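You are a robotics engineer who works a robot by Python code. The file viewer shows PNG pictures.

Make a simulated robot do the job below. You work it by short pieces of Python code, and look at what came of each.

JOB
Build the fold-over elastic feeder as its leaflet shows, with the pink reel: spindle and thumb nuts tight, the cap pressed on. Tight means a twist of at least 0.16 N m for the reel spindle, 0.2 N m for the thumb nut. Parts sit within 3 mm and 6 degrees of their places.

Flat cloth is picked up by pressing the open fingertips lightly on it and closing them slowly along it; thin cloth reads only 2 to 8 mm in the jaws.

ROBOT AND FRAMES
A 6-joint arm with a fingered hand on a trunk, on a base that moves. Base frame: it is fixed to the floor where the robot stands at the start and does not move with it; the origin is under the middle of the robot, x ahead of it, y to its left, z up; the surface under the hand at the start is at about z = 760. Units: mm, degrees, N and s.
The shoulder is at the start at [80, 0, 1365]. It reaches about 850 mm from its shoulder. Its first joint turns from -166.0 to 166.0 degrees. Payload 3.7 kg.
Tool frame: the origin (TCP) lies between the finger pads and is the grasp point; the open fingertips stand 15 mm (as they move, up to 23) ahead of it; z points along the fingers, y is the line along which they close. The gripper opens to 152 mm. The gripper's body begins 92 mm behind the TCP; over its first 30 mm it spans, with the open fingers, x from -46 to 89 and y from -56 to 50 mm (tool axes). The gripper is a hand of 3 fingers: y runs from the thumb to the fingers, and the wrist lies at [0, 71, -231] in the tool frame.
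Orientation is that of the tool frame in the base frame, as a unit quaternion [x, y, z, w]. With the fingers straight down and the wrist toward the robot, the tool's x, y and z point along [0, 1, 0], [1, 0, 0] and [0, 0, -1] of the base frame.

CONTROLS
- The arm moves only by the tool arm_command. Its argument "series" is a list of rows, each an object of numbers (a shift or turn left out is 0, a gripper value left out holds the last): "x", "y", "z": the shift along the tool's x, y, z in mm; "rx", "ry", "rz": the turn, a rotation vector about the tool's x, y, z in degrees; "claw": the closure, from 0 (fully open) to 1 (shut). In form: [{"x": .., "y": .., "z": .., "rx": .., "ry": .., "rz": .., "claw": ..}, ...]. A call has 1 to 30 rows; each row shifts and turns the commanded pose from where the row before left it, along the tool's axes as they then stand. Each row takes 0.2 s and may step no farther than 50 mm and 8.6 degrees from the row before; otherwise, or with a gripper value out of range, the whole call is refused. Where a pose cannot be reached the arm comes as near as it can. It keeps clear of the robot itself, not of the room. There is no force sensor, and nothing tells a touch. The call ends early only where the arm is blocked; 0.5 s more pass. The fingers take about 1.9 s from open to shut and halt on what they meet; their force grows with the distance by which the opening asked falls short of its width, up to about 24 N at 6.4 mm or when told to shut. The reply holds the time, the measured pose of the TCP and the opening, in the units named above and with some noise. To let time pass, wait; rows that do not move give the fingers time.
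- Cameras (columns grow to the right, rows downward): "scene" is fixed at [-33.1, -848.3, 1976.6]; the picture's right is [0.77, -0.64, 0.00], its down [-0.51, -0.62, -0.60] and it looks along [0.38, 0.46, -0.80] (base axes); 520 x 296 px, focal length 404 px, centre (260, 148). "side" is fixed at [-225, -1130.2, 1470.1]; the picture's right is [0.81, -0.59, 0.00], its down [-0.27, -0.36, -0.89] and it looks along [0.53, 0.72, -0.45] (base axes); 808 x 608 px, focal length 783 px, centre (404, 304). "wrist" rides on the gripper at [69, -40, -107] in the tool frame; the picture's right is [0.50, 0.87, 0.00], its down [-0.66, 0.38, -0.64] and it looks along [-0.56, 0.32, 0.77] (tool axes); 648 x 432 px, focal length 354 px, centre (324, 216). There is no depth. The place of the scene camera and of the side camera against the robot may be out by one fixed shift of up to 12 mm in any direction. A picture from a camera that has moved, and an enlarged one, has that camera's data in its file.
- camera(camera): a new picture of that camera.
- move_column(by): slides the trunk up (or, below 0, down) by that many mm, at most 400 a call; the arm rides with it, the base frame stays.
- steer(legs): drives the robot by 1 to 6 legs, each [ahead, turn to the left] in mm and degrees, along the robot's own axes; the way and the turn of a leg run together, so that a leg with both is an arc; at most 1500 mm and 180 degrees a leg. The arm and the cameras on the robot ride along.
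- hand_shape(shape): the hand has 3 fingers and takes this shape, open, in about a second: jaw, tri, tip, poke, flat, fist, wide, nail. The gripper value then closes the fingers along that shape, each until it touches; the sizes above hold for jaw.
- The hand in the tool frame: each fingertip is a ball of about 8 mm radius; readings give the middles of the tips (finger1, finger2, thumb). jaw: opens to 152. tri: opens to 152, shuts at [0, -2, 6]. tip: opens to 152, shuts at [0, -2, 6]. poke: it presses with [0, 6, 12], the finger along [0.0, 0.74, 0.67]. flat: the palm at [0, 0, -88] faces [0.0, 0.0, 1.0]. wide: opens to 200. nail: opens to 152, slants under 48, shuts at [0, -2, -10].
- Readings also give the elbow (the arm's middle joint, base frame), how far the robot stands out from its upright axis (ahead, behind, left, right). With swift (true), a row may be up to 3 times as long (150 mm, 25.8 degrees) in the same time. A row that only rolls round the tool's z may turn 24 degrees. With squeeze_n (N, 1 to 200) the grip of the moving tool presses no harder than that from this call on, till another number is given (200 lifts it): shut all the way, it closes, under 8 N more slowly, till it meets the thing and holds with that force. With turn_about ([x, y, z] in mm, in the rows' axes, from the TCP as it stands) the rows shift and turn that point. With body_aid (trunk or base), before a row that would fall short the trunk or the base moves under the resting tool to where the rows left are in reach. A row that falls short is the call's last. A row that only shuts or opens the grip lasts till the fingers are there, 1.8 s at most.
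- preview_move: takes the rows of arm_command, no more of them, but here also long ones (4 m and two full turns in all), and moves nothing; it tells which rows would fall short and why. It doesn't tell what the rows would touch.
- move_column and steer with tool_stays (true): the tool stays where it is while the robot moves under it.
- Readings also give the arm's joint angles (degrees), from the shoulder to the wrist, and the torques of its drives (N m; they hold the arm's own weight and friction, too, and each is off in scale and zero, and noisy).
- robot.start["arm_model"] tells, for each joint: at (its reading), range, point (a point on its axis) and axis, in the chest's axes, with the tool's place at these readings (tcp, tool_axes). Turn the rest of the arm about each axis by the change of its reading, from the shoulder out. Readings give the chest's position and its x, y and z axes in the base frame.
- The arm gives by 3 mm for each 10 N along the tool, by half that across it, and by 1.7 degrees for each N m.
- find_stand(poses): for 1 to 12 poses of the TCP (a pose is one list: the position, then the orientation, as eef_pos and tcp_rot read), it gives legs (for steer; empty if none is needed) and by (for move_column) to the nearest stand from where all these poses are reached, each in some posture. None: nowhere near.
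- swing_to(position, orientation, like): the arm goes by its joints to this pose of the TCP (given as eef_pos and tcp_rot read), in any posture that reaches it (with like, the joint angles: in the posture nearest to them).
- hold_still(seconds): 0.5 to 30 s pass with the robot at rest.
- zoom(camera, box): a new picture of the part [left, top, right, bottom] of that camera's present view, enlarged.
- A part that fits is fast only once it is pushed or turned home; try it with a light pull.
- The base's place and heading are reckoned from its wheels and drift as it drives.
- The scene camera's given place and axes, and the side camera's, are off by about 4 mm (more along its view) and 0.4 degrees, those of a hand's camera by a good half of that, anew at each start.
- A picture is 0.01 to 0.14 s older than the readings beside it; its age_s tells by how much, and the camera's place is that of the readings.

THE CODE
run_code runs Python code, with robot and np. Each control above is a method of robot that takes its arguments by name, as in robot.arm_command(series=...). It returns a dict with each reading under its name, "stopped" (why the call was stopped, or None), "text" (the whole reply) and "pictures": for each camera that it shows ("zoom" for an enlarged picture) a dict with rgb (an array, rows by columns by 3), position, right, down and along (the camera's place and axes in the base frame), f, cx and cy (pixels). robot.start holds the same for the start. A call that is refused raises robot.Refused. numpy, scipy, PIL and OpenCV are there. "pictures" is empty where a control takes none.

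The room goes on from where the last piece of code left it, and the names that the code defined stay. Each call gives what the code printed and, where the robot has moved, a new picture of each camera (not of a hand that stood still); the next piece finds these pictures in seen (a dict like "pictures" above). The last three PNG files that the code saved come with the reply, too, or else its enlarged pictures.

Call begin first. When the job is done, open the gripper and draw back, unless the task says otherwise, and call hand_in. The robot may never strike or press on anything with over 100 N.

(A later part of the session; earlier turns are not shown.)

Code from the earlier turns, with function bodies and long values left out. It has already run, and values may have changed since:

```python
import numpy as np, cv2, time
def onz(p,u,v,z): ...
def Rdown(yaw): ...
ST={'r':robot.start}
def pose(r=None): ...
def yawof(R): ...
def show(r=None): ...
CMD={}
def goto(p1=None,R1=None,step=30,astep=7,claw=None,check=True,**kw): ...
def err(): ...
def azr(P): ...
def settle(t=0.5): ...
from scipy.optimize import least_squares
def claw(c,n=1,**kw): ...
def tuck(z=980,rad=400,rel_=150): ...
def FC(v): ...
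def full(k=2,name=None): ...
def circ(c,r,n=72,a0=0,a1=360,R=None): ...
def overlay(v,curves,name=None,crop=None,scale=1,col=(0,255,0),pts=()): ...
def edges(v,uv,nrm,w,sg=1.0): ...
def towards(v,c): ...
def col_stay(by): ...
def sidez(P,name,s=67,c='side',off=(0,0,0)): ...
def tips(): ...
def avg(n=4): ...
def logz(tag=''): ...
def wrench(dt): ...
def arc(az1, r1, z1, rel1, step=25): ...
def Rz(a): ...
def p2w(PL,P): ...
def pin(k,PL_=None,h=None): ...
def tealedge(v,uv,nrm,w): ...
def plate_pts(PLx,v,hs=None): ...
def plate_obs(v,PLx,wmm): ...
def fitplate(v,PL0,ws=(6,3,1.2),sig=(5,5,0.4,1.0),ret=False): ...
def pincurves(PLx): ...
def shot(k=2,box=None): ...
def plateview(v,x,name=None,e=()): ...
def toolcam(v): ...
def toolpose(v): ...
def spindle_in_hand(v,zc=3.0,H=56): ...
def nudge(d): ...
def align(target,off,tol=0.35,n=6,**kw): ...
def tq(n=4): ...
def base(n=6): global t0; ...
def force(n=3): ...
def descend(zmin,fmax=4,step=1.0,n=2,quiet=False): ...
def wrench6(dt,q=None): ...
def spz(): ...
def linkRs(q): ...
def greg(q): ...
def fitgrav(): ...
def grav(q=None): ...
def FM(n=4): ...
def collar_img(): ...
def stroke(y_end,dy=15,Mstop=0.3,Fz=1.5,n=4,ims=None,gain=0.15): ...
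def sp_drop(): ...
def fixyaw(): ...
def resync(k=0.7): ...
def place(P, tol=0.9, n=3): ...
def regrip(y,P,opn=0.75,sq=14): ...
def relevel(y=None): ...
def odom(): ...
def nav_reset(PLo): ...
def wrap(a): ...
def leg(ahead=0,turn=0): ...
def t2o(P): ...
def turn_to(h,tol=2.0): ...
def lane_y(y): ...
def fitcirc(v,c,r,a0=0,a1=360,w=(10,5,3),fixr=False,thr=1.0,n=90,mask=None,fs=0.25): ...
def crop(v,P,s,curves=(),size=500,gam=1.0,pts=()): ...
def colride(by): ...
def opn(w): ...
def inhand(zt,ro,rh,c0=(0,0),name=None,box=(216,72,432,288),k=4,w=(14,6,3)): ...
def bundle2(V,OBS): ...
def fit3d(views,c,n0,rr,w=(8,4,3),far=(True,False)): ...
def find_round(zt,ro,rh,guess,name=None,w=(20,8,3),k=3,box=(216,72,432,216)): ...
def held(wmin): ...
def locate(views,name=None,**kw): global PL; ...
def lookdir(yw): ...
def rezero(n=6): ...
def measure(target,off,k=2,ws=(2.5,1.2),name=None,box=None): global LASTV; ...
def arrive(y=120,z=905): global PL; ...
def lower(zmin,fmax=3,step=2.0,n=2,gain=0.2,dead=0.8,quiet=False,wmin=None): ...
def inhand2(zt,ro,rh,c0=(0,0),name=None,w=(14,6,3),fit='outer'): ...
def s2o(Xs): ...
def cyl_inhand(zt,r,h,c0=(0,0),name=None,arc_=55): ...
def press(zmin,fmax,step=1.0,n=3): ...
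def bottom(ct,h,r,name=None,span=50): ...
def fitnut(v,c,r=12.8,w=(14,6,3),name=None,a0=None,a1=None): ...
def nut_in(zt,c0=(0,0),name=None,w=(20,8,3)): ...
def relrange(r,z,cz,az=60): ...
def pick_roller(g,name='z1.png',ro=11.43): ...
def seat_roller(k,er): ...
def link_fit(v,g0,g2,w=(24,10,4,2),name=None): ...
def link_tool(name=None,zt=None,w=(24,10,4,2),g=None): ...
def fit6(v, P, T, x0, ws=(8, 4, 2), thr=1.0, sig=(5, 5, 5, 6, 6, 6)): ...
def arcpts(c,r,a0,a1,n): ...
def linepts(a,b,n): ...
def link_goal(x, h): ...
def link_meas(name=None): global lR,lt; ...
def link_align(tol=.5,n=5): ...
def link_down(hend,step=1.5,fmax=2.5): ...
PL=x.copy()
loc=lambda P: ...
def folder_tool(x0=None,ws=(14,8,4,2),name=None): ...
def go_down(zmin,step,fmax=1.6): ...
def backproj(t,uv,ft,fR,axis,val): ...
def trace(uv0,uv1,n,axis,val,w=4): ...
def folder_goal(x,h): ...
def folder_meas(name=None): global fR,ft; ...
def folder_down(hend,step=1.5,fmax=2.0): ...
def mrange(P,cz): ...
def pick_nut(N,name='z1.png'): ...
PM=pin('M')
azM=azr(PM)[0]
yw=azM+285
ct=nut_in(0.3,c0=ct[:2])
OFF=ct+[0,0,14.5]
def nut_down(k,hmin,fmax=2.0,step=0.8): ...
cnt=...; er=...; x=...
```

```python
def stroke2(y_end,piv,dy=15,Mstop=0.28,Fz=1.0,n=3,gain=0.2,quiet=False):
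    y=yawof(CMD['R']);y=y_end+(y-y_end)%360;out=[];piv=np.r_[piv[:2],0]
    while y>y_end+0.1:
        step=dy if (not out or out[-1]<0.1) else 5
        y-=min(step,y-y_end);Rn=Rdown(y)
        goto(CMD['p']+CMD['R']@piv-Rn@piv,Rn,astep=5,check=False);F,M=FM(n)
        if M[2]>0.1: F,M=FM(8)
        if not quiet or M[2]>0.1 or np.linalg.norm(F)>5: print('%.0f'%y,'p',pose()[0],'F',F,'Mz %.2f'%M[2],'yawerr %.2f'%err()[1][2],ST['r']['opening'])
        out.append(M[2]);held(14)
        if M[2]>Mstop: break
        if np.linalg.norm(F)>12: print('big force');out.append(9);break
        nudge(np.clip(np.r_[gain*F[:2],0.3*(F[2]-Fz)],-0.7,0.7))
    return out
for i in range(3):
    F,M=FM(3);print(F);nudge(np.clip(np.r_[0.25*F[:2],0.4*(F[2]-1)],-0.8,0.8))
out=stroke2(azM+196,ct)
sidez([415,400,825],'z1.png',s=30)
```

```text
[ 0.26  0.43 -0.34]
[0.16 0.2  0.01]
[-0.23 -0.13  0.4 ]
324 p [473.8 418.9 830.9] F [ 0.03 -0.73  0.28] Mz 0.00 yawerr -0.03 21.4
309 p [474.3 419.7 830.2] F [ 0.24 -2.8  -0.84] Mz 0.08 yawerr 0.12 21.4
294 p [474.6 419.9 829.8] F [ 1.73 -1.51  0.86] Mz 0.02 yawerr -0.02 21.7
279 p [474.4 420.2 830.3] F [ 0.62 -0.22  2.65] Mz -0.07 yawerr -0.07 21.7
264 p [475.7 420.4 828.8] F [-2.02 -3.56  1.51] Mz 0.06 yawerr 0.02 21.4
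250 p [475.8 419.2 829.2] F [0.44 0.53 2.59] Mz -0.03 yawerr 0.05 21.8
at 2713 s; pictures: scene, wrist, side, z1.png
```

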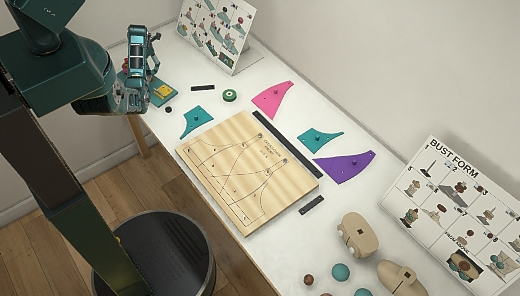

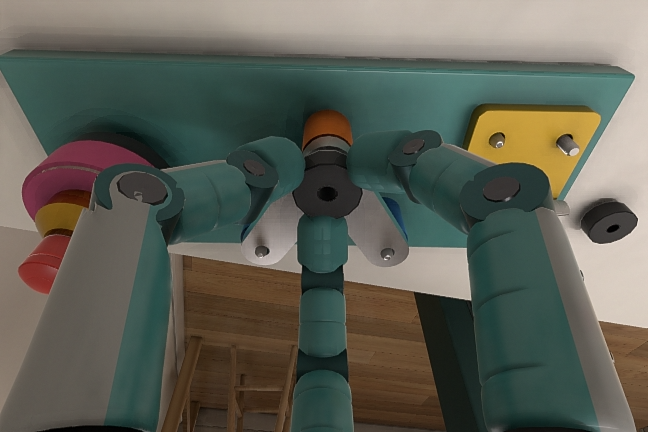

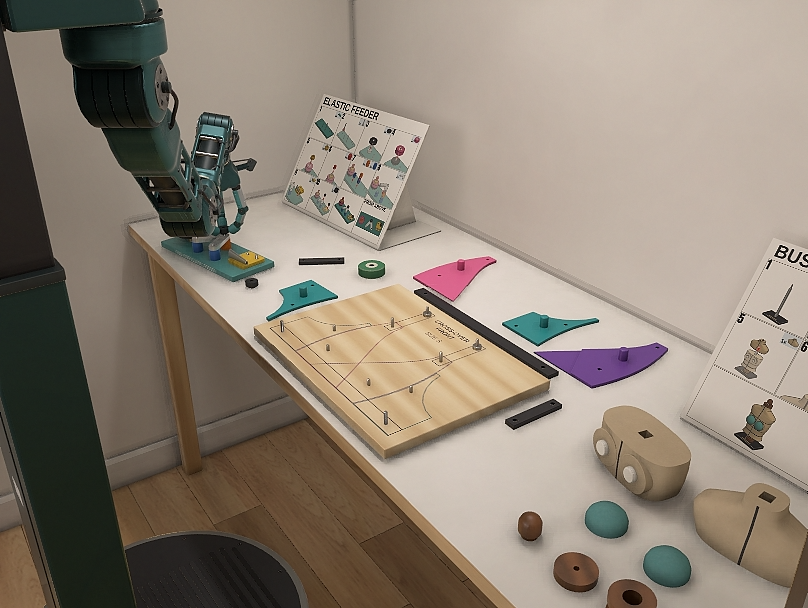

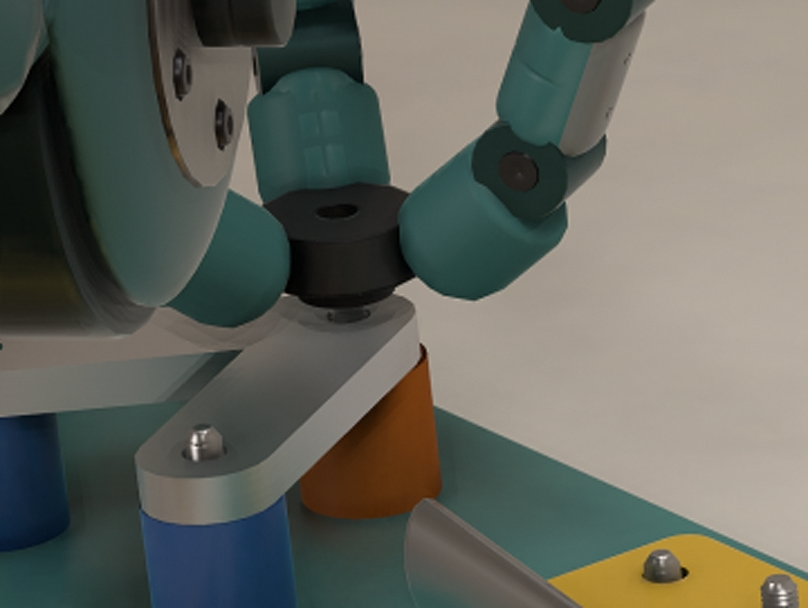

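```python
def regrip2(y,zt=1.5,sq=12,lift=0,w=35):
    opn(w);settle();base(3);resync(.6);fixyaw()
    if lift: goto(CMD['p']+[0,0,lift],step=4,check=False)
    ycur=yawof(CMD['R']);y=ycur+(y-ycur)%360
    goto(None,(ycur+y)/2,check=False);settle();fixyaw();goto(None,y,check=False);settle();fixyaw()
    if lift:
        c=nut_in(zt+lift,c0=(0,0),w=(24,10,4));p,R=pose()
        if np.linalg.norm(c[:2])>5: raise RuntimeError('nut off %s'%c)
        nudge(R@np.r_[c[:2]-[.6,.8],0]+[0,0,-(c[2]-zt-lift)]*np.array([0,0,.7]));goto(CMD['p']-[0,0,lift],step=4,check=False)
    for i in range(3):
        c=nut_in(zt,c0=(0.5,0.5),w=(24,10,4));p,R=pose()
        if np.linalg.norm(c[:2])>5 or abs(c[2]-zt)>4: raise RuntimeError('nut off %s'%c)
        d=R@np.r_[c[:2]-[.6,.8],0]+[0,0,-(c[2]-zt)]
        if np.linalg.norm(d[:2])<0.9 and abs(d[2])<0.9: break
        nudge(.8*d)
    top=p[2]-c[2];rezero(4)
    claw(1.0,squeeze_n=sq);settle()
    print('regripped: nut top %.1f'%top,'yaw %.1f'%yawof(pose()[1]),'open',ST['r']['opening'],'F',FM(2)[0])
    return c
TURN=89
for k in range(4):
    c=regrip2(azM+288);y0=yawof(pose()[1])
    out=stroke2(azM+196,c,dy=23,quiet=True);TURN+=(y0-yawof(pose()[1]))%360;print('turned',TURN,np.round(out,2))
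    if max(out)>0.15: break
sidez([415,400,825],'z1.png',s=30)
```

```text
hole [-1.7  -0.07  1.5 ] 3.21 0.88 outer [-1.71 -0.05  1.5 ] 13.33 0.97 -> top centre [-0.48 -0.76 -0.37] open 35.6
hole [-0.84  1.01  1.5 ] 3.26 0.87 outer [-0.75  1.    1.5 ] 13.24 0.94 -> top centre [-0.1   0.58  0.35] open 35.6
hole [0.51 1.11 1.5 ] 3.26 0.93 outer [0.61 1.09 1.5 ] 13.13 0.97 -> top centre [0.66 1.02 1.25] open 35.6
regripped: nut top 829.4 yaw -18.2 open 21.9 F [ 1.27 -1.62 -2.06]
250 p [476.4 417.8 830.6] F [-1.19 -6.05  2.22] Mz -0.15 yawerr 0.16 21.4
turned 180.93687380094457 [-0.01 -0.12 -0.07 -0.15]
hole [ 0.23 -0.24  1.5 ] 3.24 0.92 outer [ 0.33 -0.35  1.5 ] 13.21 0.98 -> top centre [ 0.8  -0.57  0.6 ] open 35.5
hole [ 0.76 -0.57  1.5 ] 3.19 0.98 outer [ 0.76 -0.67  1.5 ] 13.1 0.98 -> top centre [ 0.76 -0.57  1.5 ] open 35.5
hole [-0.55  0.59  1.5 ] 3.25 0.86 outer [-0.38  0.53  1.5 ] 13.17 0.99 -> top centre [-0.18  0.38  0.92] open 35.5
regripped: nut top 829.1 yaw -18.6 open 22.0 F [-0.52 -1.74 -0.51]
turned 272.5538402961967 [ 0.09 -0.09 -0.08 -0.11]
hole [-0.83  0.39  1.5 ] 3.18 0.94 outer [-0.83  0.31  1.5 ] 13.07 0.96 -> top centre [-0.99  0.48  1.75] open 34.4
hole [0.16 0.03 1.5 ] 3.23 0.93 outer [ 0.21 -0.03  1.5 ] 13.19 0.97 -> top centre [ 0.63 -0.24  0.76] open 34.4
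hole [0.15 0.65 1.5 ] 3.23 0.91 outer [0.22 0.59 1.5 ] 13.09 0.97 -> top centre [0.1  0.69 1.58] open 34.4
regripped: nut top 829.2 yaw -18.6 open 20.5 F [ 0.26  1.05 -0.8 ]
250 p [476.9 418.9 830.1] F [-2.23 -4.04  2.18] Mz 0.02 yawerr 0.05 22.0
turned 364.2837306246417 [-0.02 -0.06 -0.07  0.02]
hole [-1.11 -0.97  1.5 ] 3.21 0.93 outer [-1.03 -0.96  1.5 ] 13.16 0.98 -> top centre [-0.79 -1.15  1.01] open 34.5
hole [0.2 0.9 1.5] 3.21 0.91 outer [0.26 0.81 1.5 ] 13.2 0.97 -> top centre [0.72 0.59 0.68] open 34.5
regripped: nut top 829.2 yaw -18.4 open 20.8 F [-1.16 -0.81 -0.6 ]
turned 456.399377220635 [-0.01  0.04 -0.12 -0.09]
at 2838 s; pictures: scene, wrist, side, z1.png
```

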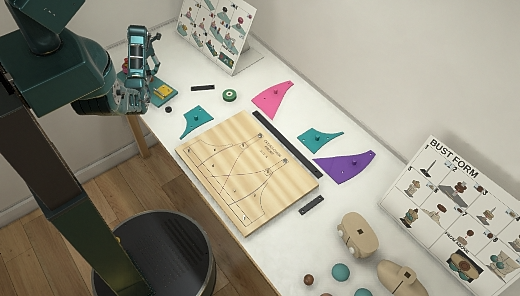

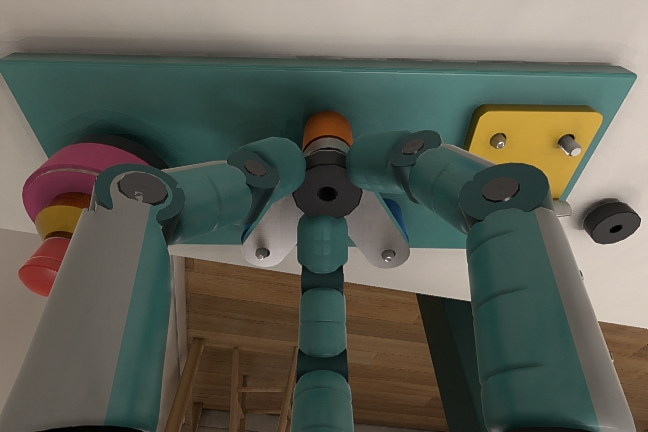

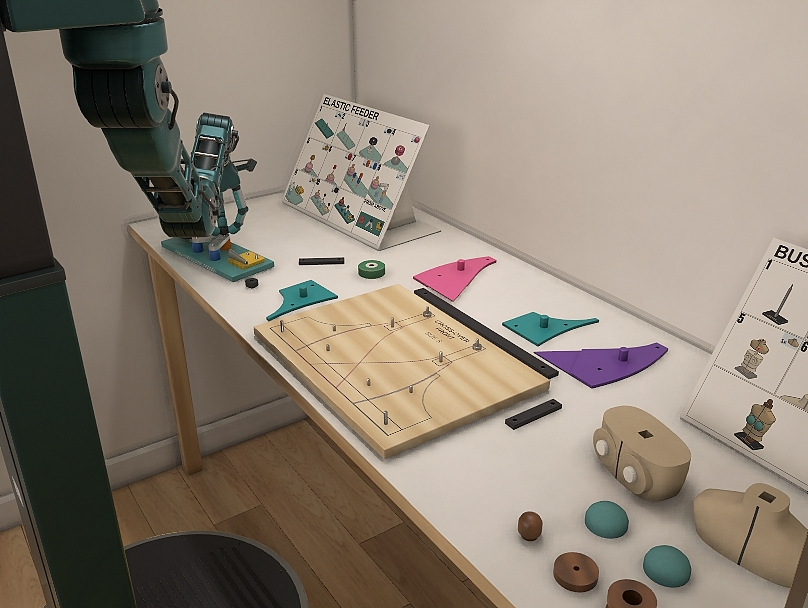

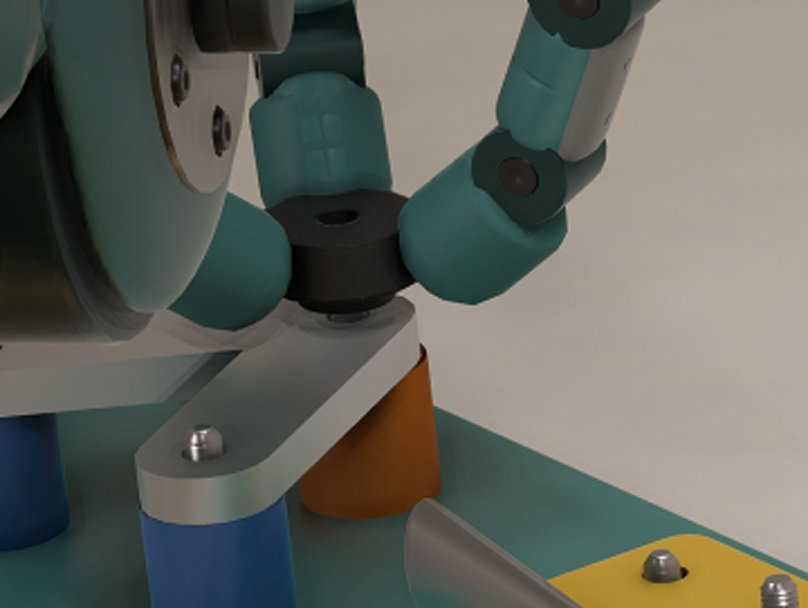

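```python
import io,contextlib
def quietly(f,*a,**k):
    b=io.StringIO()
    with contextlib.redirect_stdout(b): r=f(*a,**k)
    return r,b.getvalue()
gz=lambda P:cv2.cvtColor(sidez(P,None,s=30)['rgb'],cv2.COLOR_RGB2GRAY).astype(np.float32)
g=gz([415,400,825]);tmN=g[203:231,305:369].copy()
def nut_drop(P=[415,400,825],org=(305,203)):
    g=gz(P);m=cv2.matchTemplate(g[org[1]-15:org[1]+65,org[0]-12:org[0]+76],tmN,cv2.TM_CCOEFF_NORMED);_,mx,_,l=cv2.minMaxLoc(m)
    return round((l[1]-15)/5.4,2),l[0]-12,round(mx,2)
for k in range(8):
    c,txt=quietly(regrip2,azM+288);y0=yawof(pose()[1]);print(txt.splitlines()[-1])
    out=stroke2(azM+196,c,dy=23,quiet=True);TURN+=(y0-yawof(pose()[1]))%360;print('turned %.0f'%TURN,np.round(out,2),nut_drop())
    if max(out)>0.15: break
sidez([415,400,825],'z1.png',s=30)
```

```text
regripped: nut top 825.0 yaw -18.6 open 22.1 F [ 0.87  3.56 -1.85]
319 p [473.1 421.6 827. ] F [ 6.46  6.5  -3.68] Mz -0.24 yawerr -0.26 22.2
296 p [474.6 423.1 826.4] F [ 8.04  4.64 -1.87] Mz -0.21 yawerr -0.02 22.6
273 p [477.2 421.3 825.4] F [10.18  2.6  -2.39] Mz -0.27 yawerr -0.15 22.4
250 p [479.4 420.5 826.3] F [ 9.2  -1.33  0.44] Mz -0.39 yawerr -0.29 22.4
turned 548 [-0.24 -0.21 -0.27 -0.39] (0.37, 0, 0.96)
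regripped: nut top 822.6 yaw -18.6 open 17.4 F [-0.93  5.51 -1.04]
319 p [472.  427.3 823.9] F [ 4.59  9.03 -2.78] Mz -0.14 yawerr -0.41 17.1
296 p [475.5 426.2 824.9] F [10.02 12.08 -4.22] Mz -0.14 yawerr -0.38 16.8
big force
turned 595 [-0.14 -0.14  9.  ] (0.19, 5, 0.54)
at 2894 s; pictures: scene, wrist, side, z1.png
```

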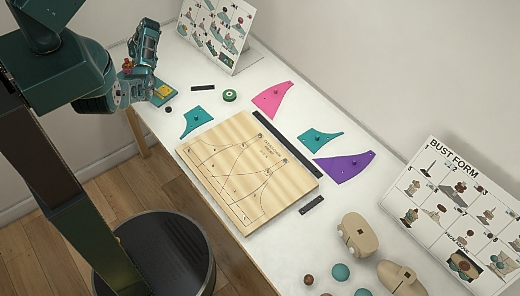

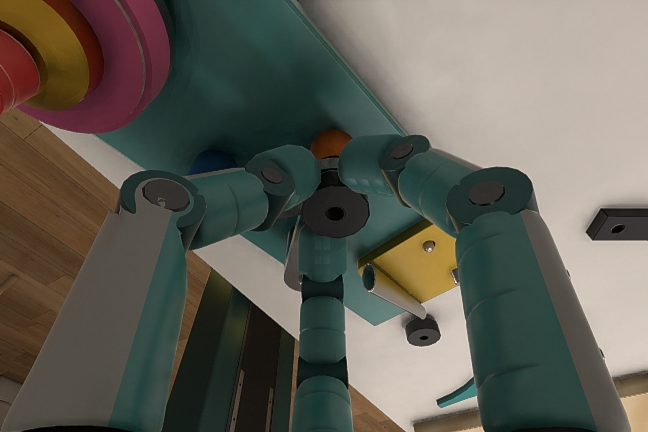

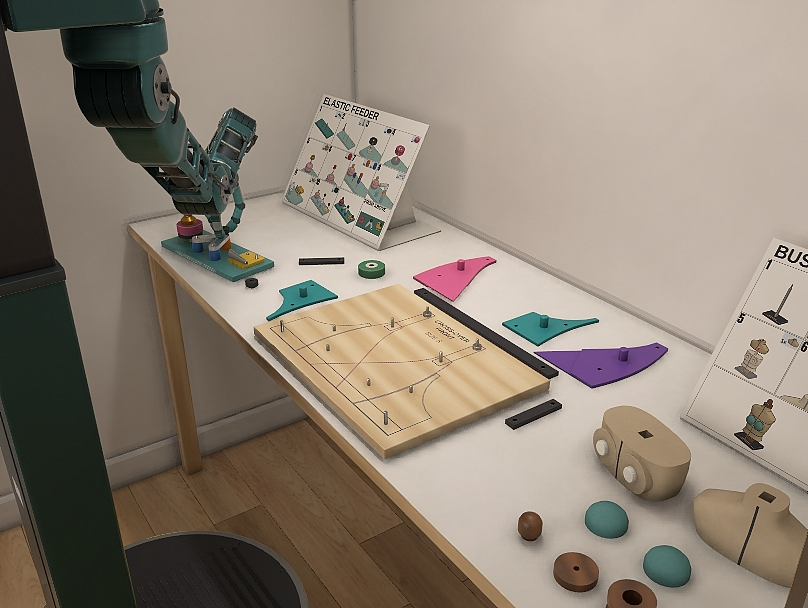

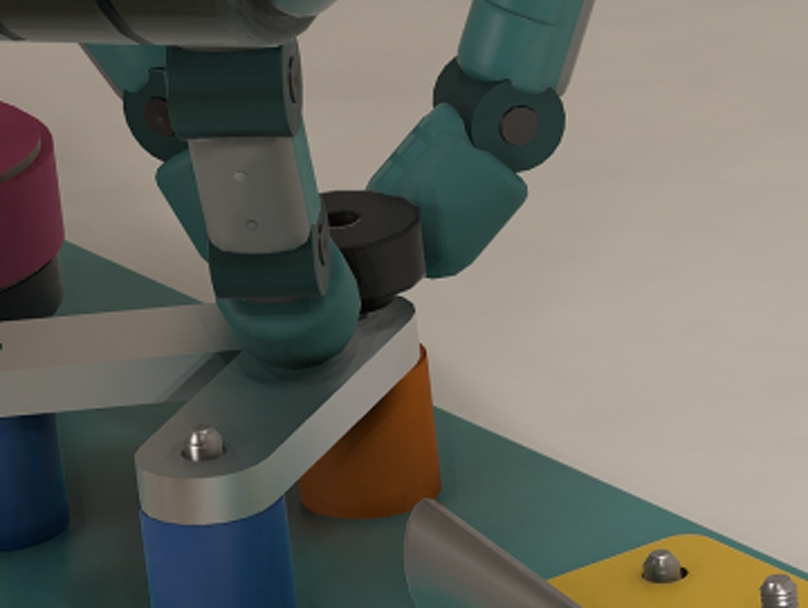

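```python
print(txt)
opn(44);settle();resync(1.0);fixyaw()
goto(CMD['p']+[0,0,6],step=3,check=False)
PMo=np.array([475.3,418.6]);
goto(np.r_[PMo,831],step=3,check=False);goto(None,azM+288,check=False);settle();fixyaw();place(np.r_[PMo,830]);show()
c=nut_in(1.5,c0=(.5,.5),w=(24,10,4),name='z2.png')
vv=shot();x,cnt,e=fitplate(vv,PL,ws=(6,3,1.2),ret=True,sig=(3,3,1.2,.5));print(x,cnt,PL)
sidez([415,400,825],'z1.png',s=30)
```

```text
hole [ 0.32 -0.78  1.5 ] 3.26 0.52 outer [ 0.36 -0.81  1.5 ] 13.13 0.37 -> top centre [ 0.48 -0.87  1.25] open 33.3
hole [ 0.51 -0.71  1.5 ] 3.24 0.57 outer [ 0.61 -0.74  1.5 ] 13.11 0.35 -> top centre [ 0.56 -0.74  1.42] open 33.4
hole [ 0.94 -0.03  1.5 ] 3.19 0.43 outer [0.93 0.03 1.5 ] 13.06 0.4 -> top centre [0.73 0.1  1.83] open 34.0
regripped: nut top 822.6 yaw -18.6 open 17.4 F [-0.93  5.51 -1.04]

t 2901.0 p [475.8 419.  829.1] yaw -18.7 z [  0.1   0.1 -57.3] open 45.8 q [-48.5, 56.7, 0.0, 35.5, 37.8, -107.0, 72.3] base [75.4, -18.9, -1.4] chest [76.6, -17.5, 1242.7]
hole [-1.27 -0.15  1.5 ] 3.23 0.94 outer [-1.25 -0.21  1.5 ] 13.2 0.99 -> top centre [-0.73 -0.45  0.68] open 45.8
[451.29 416.98 777.75 -81.64] {(0, 1): 79, (0, -1): 66, (1, 0): 21} [451.57 417.11 778.   -81.59]
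at 2902 s; pictures: scene, wrist, side, z2.png, z1.png
```

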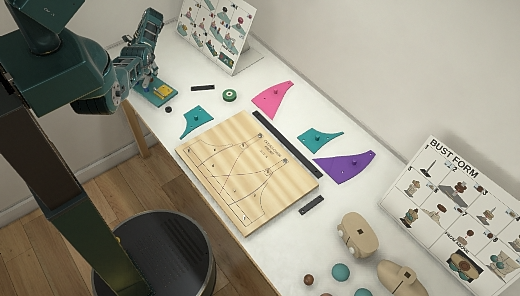

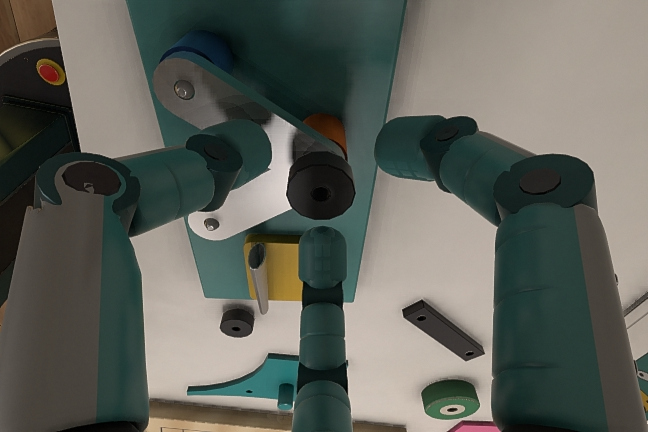

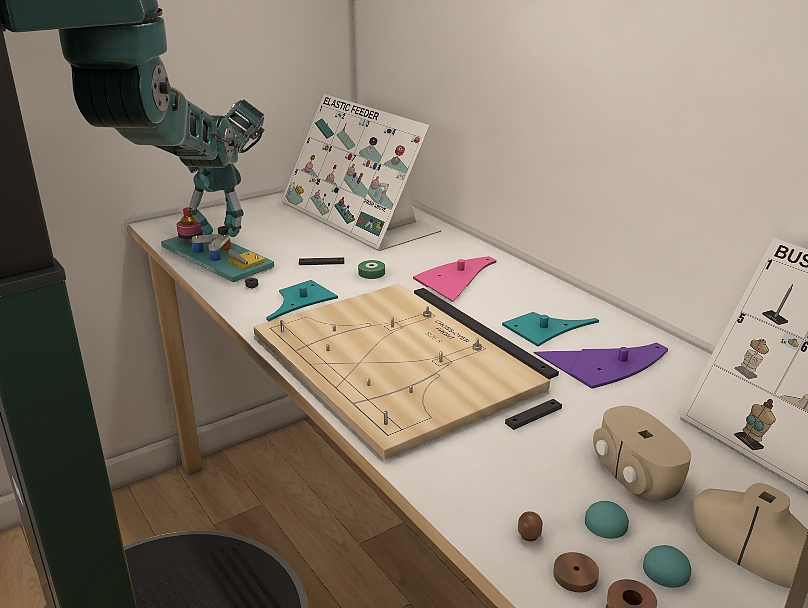

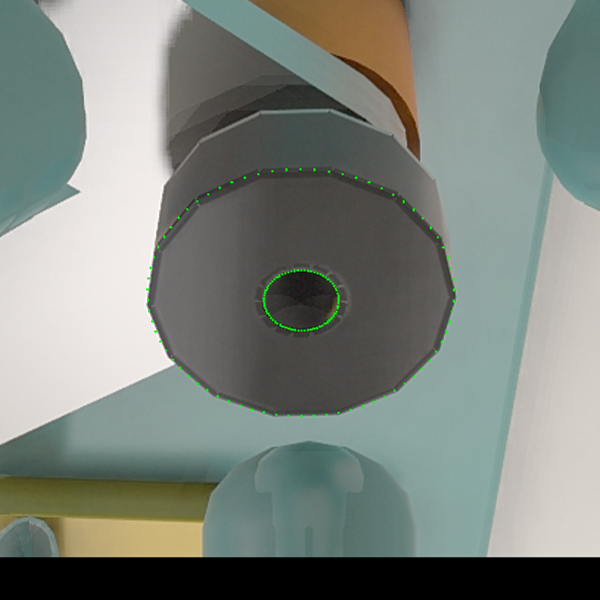

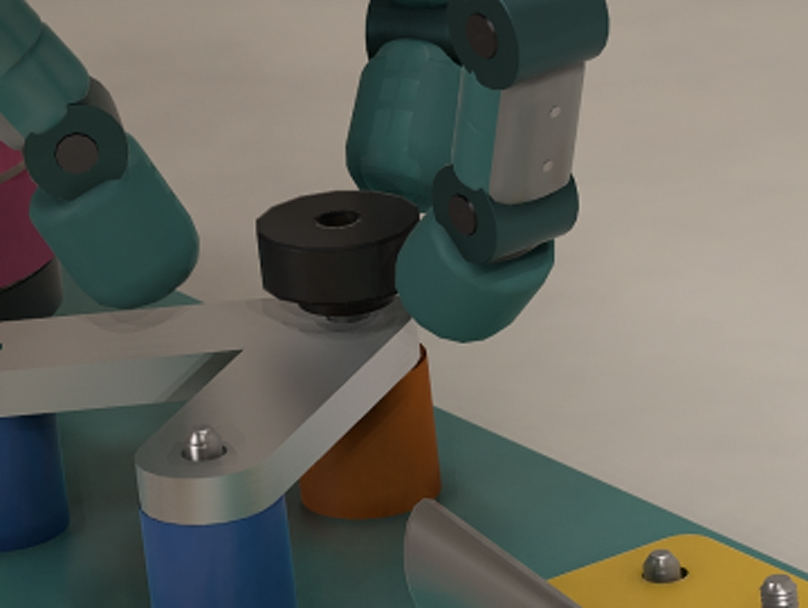

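```python
def nut_look(c0):
    t=toolcam(shot(3,(216,108,432,252)));ST['t']=t;best=None
    for d in [(0,0),(1.2,0),(-1.2,0),(0,1.2),(0,-1.2)]:
        try:
            a=towards(t,c0);c,r,q,e=fitcirc(t,np.array(c0)+np.r_[d,0],13.1,a+60,a+300,w=(10,5),n=120,fs=0.3,fixr=True)
            c,r,q,e=fitcirc(t,c,13.1,a+60,a+300,w=(3,),n=120,fs=0.3)
        except Exception: continue
        if best is None or q>best[2]: best=(c,r,q)
        if q>0.9: break
    c,r,q=best;C=t['position'];return C+13.1/r*(c-C),q
NS={'axis':np.array([475.1,418.4]),'top':828.3}
def regrip3(y,zt=1.5,sq=12,lift=0,w=36):
    opn(w);settle();base(3);resync(.6);fixyaw()
    if lift: goto(CMD['p']+[0,0,lift],step=4,check=False)
    ycur=yawof(CMD['R']);y=ycur+(y-ycur)%360
    if y-ycur>300: y-=360
    goto(None,(ycur+y)/2,check=False);settle();fixyaw();goto(None,y,check=False);settle();fixyaw()
    P=np.r_[NS['axis'],NS['top']+zt]-Rdown(y)@[.6,.8,0]
    if lift: place(P+[0,0,lift]);goto(P,step=4,check=False);settle()
    else: place(P)
    for i in range(3):
        p,R=pose();ce=R.T@(np.r_[NS['axis'],NS['top']]-p);c,q=nut_look(ce);good=q>0.8 and np.linalg.norm(c-ce)<2.6
        if not good: print('poor fit',c,q,ce);c=ce
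        d=R@np.r_[c[:2]-[.6,.8],0]+[0,0,-(0.5*(c[2]+ce[2])-zt)]
        if (np.linalg.norm(d[:2])<1.0 and abs(d[2])<0.9) or i==2: break
        nudge(.8*d)
    w_=p+R@c
    if good: NS['axis']=0.75*NS['axis']+0.25*w_[:2]
    rezero(4);claw(1.0,squeeze_n=sq);settle()
    print('regrip: nut at',w_,'in tool',c,'q',q,'open',ST['r']['opening'],'F',FM(2)[0])
    return c
def stroke2(y_end,piv,dy=15,Mstop=0.28,Fz=1.0,n=3,gain=0.2,quiet=False,Mfine=0.1):
    y=yawof(CMD['R']);y=y_end+(y-y_end)%360;out=[];piv=np.r_[piv[:2],0]
    while y>y_end+0.1:
        step=dy if (not out or out[-1]<Mfine) else 5
        y-=min(step,y-y_end);Rn=Rdown(y)
        goto(CMD['p']+CMD['R']@piv-Rn@piv,Rn,astep=5,check=False);F,M=FM(n)
        if M[2]>Mfine: F,M=FM(8)
        if not quiet or M[2]>Mfine or np.linalg.norm(F)>5: print('%.0f'%y,'p',pose()[0],'F',F,'Mz %.2f'%M[2],'yawerr %.2f'%err()[1][2],ST['r']['opening'])
        out.append(M[2]);held(18)
        if M[2]>Mstop: break
        if np.linalg.norm(F)>8.5: print('big force');out.append(9);break
        nudge(np.clip(np.r_[gain*F[:2],0.3*(F[2]-Fz)],-0.9,0.9))
    return out
def screw(az,n,**kw):
    global TURN
    for k in range(n):
        c=regrip3(az+288,**kw);y0=yawof(pose()[1])
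        out=stroke2(az+196,c,dy=23,quiet=True);d=(y0-yawof(pose()[1]))%360;TURN+=d;NS['top']-=d/360
        print('turned %.0f'%TURN,np.round(out,2),nut_drop(*NS.get('side',())))
        if max(out)>0.15: break
screw(azM,4)
sidez([415,400,825],'z1.png',s=30)
```

```text
regrip: nut at [474.74 417.86 827.8 ] in tool [0.64 1.09 1.1 ] q 0.98 open 22.2 F [ 1.53 -1.04 -2.75]
turned 686 [ 0.06  0.   -0.04 -0.08] (0.74, 0, 0.96)
regrip: nut at [474.89 418.59 828.63] in tool [0.93 1.26 1.87] q 1.0 open 20.6 F [-0.3  -0.8  -0.29]
turned 778 [-0.04 -0.02 -0.08 -0.04] (0.93, 0, 0.97)
regrip: nut at [474.67 418.46 828.45] in tool [0.68 0.58 0.75] q 0.97 open 21.2 F [ 1.51 -1.28 -0.52]
273 p [475.3 418.4 828. ] F [-0.1  -4.89  1.04] Mz 0.05 yawerr 0.08 21.0
250 p [474.5 418.1 829. ] F [ 4.04  0.73 -3.22] Mz -0.05 yawerr 0.05 20.8
turned 870 [-0.04  0.02  0.05 -0.05] (1.3, 0, 0.96)
regrip: nut at [475.08 418.4  828.04] in tool [1.2  0.1  2.07] q 0.97 open 22.6 F [ 1.78  2.33 -1.88]
319 p [473.2 417.9 829.6] F [ 4.13  5.87 -3.45] Mz -0.15 yawerr -0.15 22.2
turned 961 [-0.15 -0.05 -0.08 -0.18] (1.48, 0, 0.95)
at 3022 s; pictures: scene, wrist, side, z1.png
```

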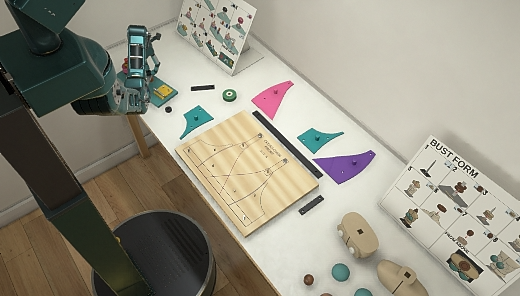

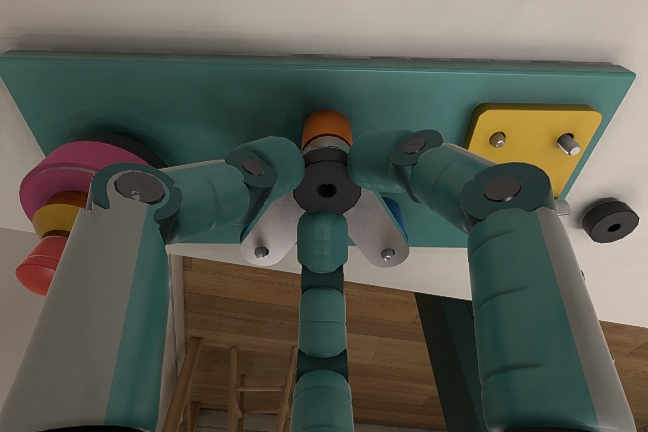

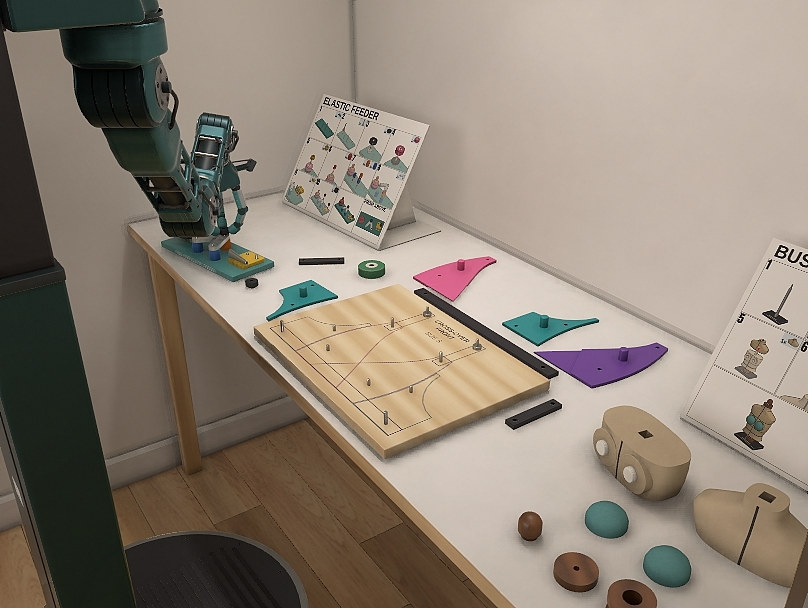

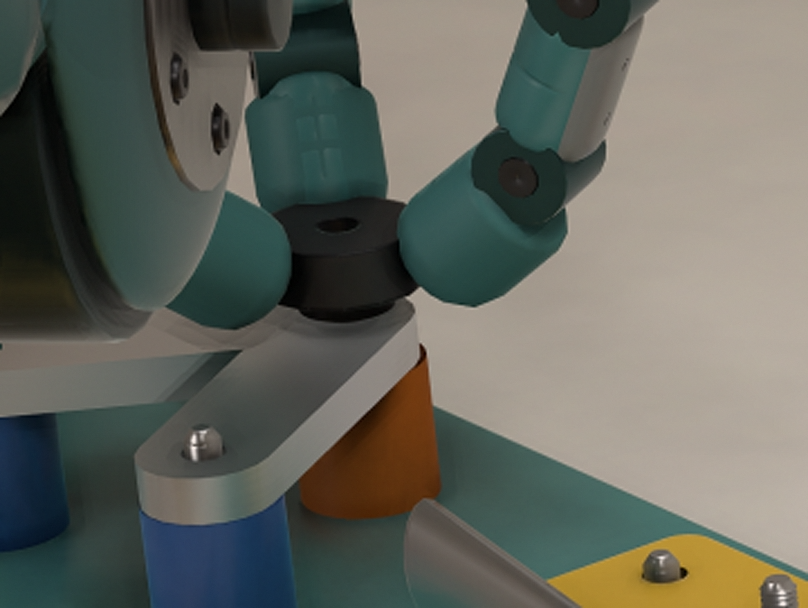

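```python
screw(azM,5,zt=1.2)
sidez([415,400,825],'z1.png',s=30)
```

```text
regrip: nut at [474.52 419.29 828.18] in tool [1.1  1.12 0.11] q 0.98 open 21.3 F [ 0.82 -0.29 -1.13]
250 p [476.6 419.5 827. ] F [-0.39 -4.31  2.91] Mz -0.11 yawerr -0.07 22.4
turned 1053 [ 0.07  0.04  0.01 -0.11] (1.67, 1, 0.98)
regrip: nut at [474.81 419.29 827.03] in tool [1.35 0.29 0.97] q 0.97 open 21.3 F [-0.42 -1.29 -1.59]
turned 1145 [-0.03 -0.04 -0.02 -0.08] (2.04, 0, 0.98)
regrip: nut at [474.21 418.13 826.52] in tool [0.16 0.38 0.68] q 0.98 open 23.1 F [ 1.47  0.63 -0.94]
turned 1236 [-0.11 -0.08 -0.03 -0.13] (2.22, 1, 0.96)
regrip: nut at [475.03 419.26 826.52] in tool [0.8  0.6  1.28] q 0.97 open 22.1 F [-3.19 -1.36 -1.05]
turned 1328 [ 0.08 -0.06 -0.11 -0.1 ] (2.59, 1, 0.97)
regrip: nut at [474.72 420.04 826.27] in tool [0.81 0.7  0.63] q 0.98 open 21.7 F [2.81 0.56 0.07]
319 p [474.7 418.6 827.5] F [ 5.08  1.69 -0.29] Mz 0.01 yawerr -0.00 22.3
250 p [476.7 418.4 826.8] F [-0.21 -7.69  2.88] Mz -0.04 yawerr -0.41 22.6
turned 1420 [ 0.01  0.04  0.05 -0.04] (2.78, 1, 0.96)
at 3181 s; pictures: scene, wrist, side, z1.png
```

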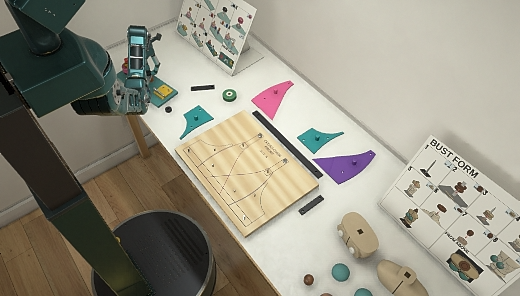

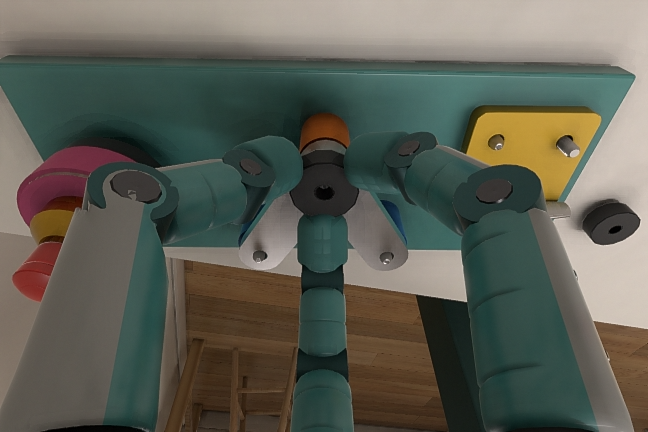

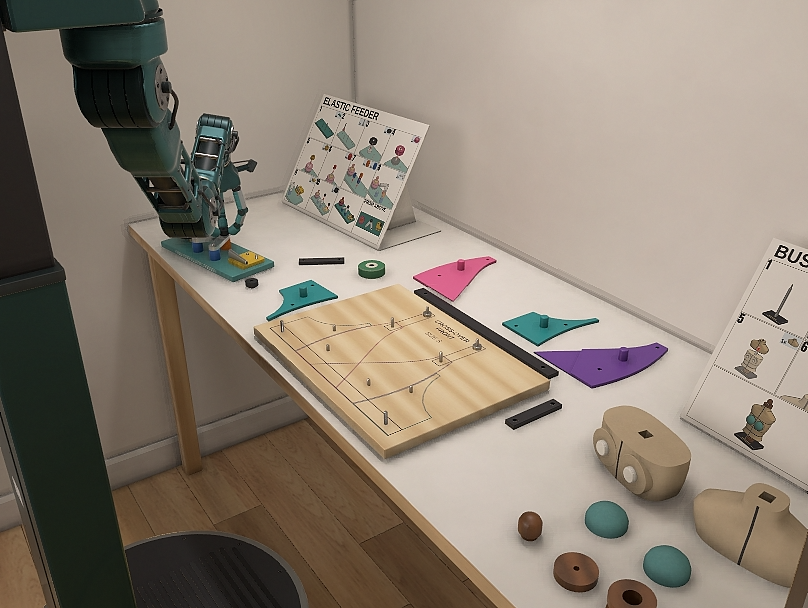

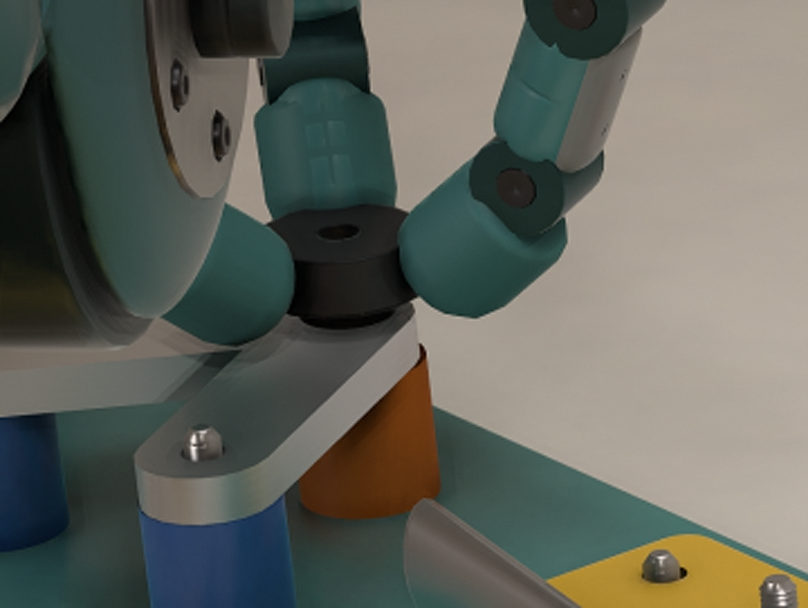

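```python
def nut_phase(c0):
    c,q=nut_look(c0);t=ST['t'];a=towards(t,c)
    _,_,_,e=fitcirc(t,c,13.1,0,359,w=(5,),n=240,fs=0.3,fixr=True)
    Q=np.array([onz(t,*u,c[2])[:2] for u in e]);best=None;per=360/14
    for ph in np.arange(0,per,4.):
        def f(x):
            d=Q-x[:2];an=np.degrees(np.arctan2(d[:,1],d[:,0]));dl=(an-x[3]+per/2)%per-per/2
            return np.linalg.norm(d,axis=1)*np.cos(np.radians(dl))-x[2]
        so=least_squares(f,[c[0],c[1],13.0,ph],loss='cauchy',f_scale=0.08)
        if best is None or so.cost<best.cost: best=so
    return round(best.x[3]%per,1),round(float(np.mean(abs(best.fun)<.12)),2)
def tighten(y_end,piv,dy=10,Mstop=0.3,Fz=1.0,gain=0.2):
    global TURN
    y=yawof(CMD['R']);y=y_end+(y-y_end)%360;out=[];pv=np.r_[piv[:2],0];print('phase',nut_phase(piv))
    while y>y_end+0.1:
        step=min(dy if (not out or out[-1]<0.1) else 5,y-y_end);y-=step;Rn=Rdown(y);TURN+=step;NS['top']-=step/360
        goto(CMD['p']+CMD['R']@pv-Rn@pv,Rn,astep=3,check=False);F,M=FM(4)
        if np.linalg.norm(F[:2])>2.5: nudge(np.clip(np.r_[gain*F[:2],0],-0.9,0.9));F,M=FM(4)
        if M[2]>0.1: F,M=FM(12)
        print('%.0f'%y,'F',F,'Mz %.2f'%M[2],'yawerr %.2f'%err()[1][2],ST['r']['opening'],'phase',nut_phase(piv));out.append(M[2]);held(18)
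        if M[2]>Mstop: break
        if np.linalg.norm(F)>8.5: print('big force');break
        nudge(np.clip(np.r_[gain*F[:2],0.3*(F[2]-Fz)],-0.9,0.9))
    return out
c=regrip3(azM+288,zt=1.2,sq=14)
out=tighten(azM+198,c)
print(TURN,nut_drop())
sidez([415,400,825],'z1.png',s=30)
```

```text
regrip: nut at [475.11 418.85 825.76] in tool [ 0.69  0.62 -0.56] q 0.93 open 21.7 F [-0.68 -1.08 -1.19]
phase (np.float64(9.3), 0.58)
332 F [-0.12 -0.38 -3.03] Mz 0.02 yawerr -0.18 21.1 phase (np.float64(8.7), 0.66)
322 F [ 0.33 -0.45 -3.51] Mz 0.07 yawerr -0.08 20.5 phase (np.float64(7.3), 0.53)
312 F [-0.73  1.84 -0.08] Mz 0.17 yawerr 0.06 21.1 phase (np.float64(5.1), 0.48)
307 F [-0.73  2.24  1.64] Mz 0.20 yawerr 0.05 21.7 phase (np.float64(3.3), 0.52)
302 F [ 0.69 -0.16  0.04] Mz 0.28 yawerr 0.01 21.6 phase (np.float64(0.7), 0.53)
297 F [ 0.97 -0.38  0.39] Mz 0.29 yawerr 0.29 22.0 phase (np.float64(23.2), 0.52)
292 F [0.52 0.26 2.03] Mz 0.26 yawerr 0.34 21.6 phase (np.float64(21.3), 0.56)
287 F [ 1.95 -0.28  1.98] Mz 0.26 yawerr 0.12 22.2 phase (np.float64(17.0), 0.49)
282 F [ 1.91 -0.89  0.47] Mz 0.15 yawerr 0.15 22.2 phase (np.float64(12.7), 0.49)
277 F [-2.08 -0.04  0.04] Mz 0.26 yawerr 0.09 20.9 phase (np.float64(6.9), 0.55)
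272 F [-0.69  1.22 -0.34] Mz 0.24 yawerr -0.07 21.9 phase (np.float64(24.7), 0.56)
267 F [-1.24  1.28 -0.33] Mz 0.38 yawerr 0.23 22.8 phase (np.float64(21.9), 0.64)
1495.183492456517 (2.96, 1, 0.92)
at 3321 s; pictures: scene, wrist, side, z1.png
```

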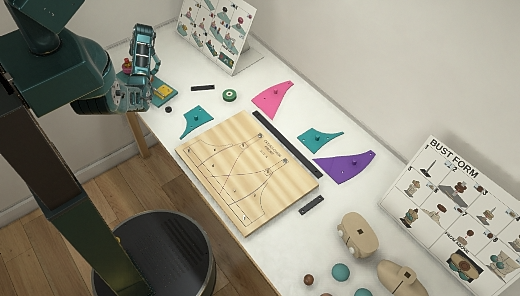

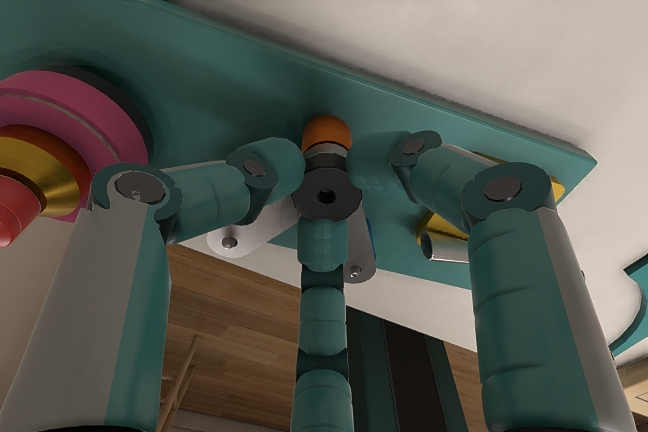

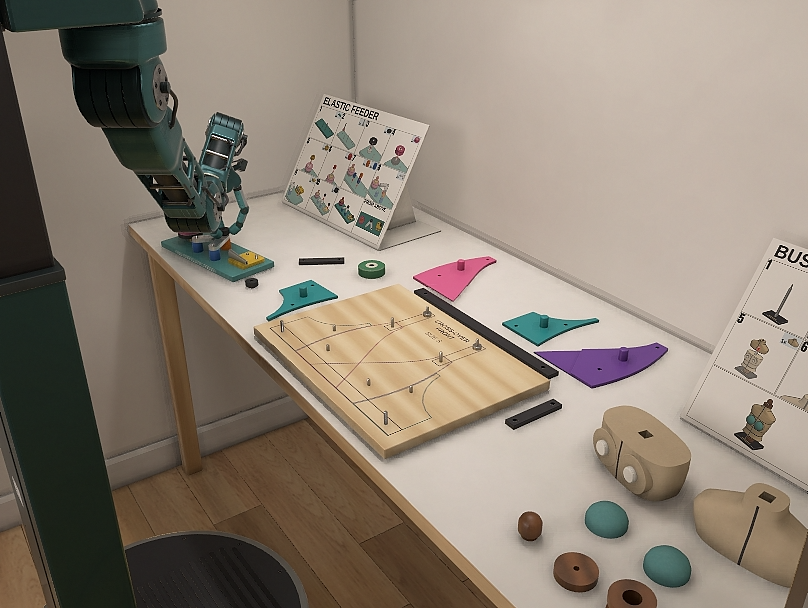

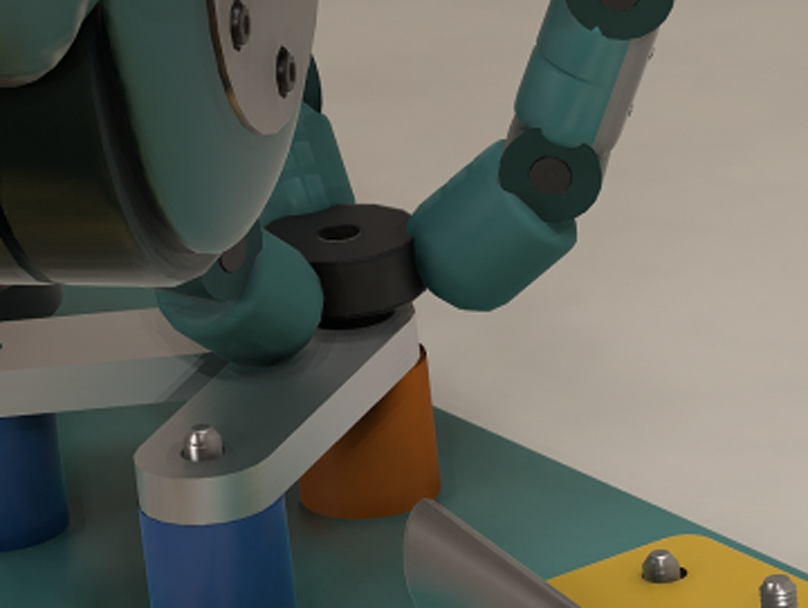

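```python
def confirm():
    ta=tq(20);ya=np.mean([(settle(),err()[1][2])[1] for i in range(4)]);qa=np.array(ST['r']['joint angles'])
    opn(36);settle(1);tb=base(20);qb=np.array(ST['r']['joint angles'])
    d=(ta-grav(qa))-(tb-grav(qb));F,M=wrench6(d);print('held twist: F',F,'M',M,'dtau',d)
confirm()
c=regrip3(azM+275,zt=1.2,sq=21)
ph=nut_phase(c)
out=tighten(azM+235,c,dy=5,Mstop=0.36)
confirm()
print(nut_drop())
```

```text
held twist: F [-1.73  0.91  0.45] M [0.19 0.2  0.32] dtau [ 1.23 -0.06  0.17 -0.06 -0.86  0.11 -0.06]
regrip: nut at [473.7  418.98 826.37] in tool [0.16 0.49 0.73] q 0.98 open 21.2 F [ 0.58 -2.98 -4.09]
phase (np.float64(6.7), 0.51)
324 F [ 2.43 -1.79 -4.16] Mz 0.08 yawerr -0.18 20.7 phase (np.float64(2.3), 0.58)
319 F [ 0.59 -0.59 -2.1 ] Mz 0.21 yawerr -0.00 21.0 phase (np.float64(23.0), 0.51)
314 F [ 0.58 -0.55  2.41] Mz 0.28 yawerr 0.38 20.9 phase (np.float64(20.9), 0.5)
309 F [0.54 0.04 0.11] Mz 0.24 yawerr 0.33 21.5 phase (np.float64(18.7), 0.56)
304 F [-2.87  0.47  1.02] Mz 0.14 yawerr -0.07 21.6 phase (np.float64(13.7), 0.43)
299 F [-1.61  1.4   0.39] Mz 0.26 yawerr 0.04 21.7 phase (np.float64(8.8), 0.52)
294 F [-0.75  1.17  0.55] Mz 0.38 yawerr 0.45 21.6 phase (np.float64(4.8), 0.42)
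held twist: F [-0.19  1.19  0.68] M [0.12 0.15 0.37] dtau [ 0.74 -0.67  0.04 -0.24 -0.55 -0.03  0.25]
(-1.11, 12, 0.25)
at 3465 s; pictures: scene, wrist, side, 6312_zoom.png, 6332_zoom.png, 6379_zoom.png
```

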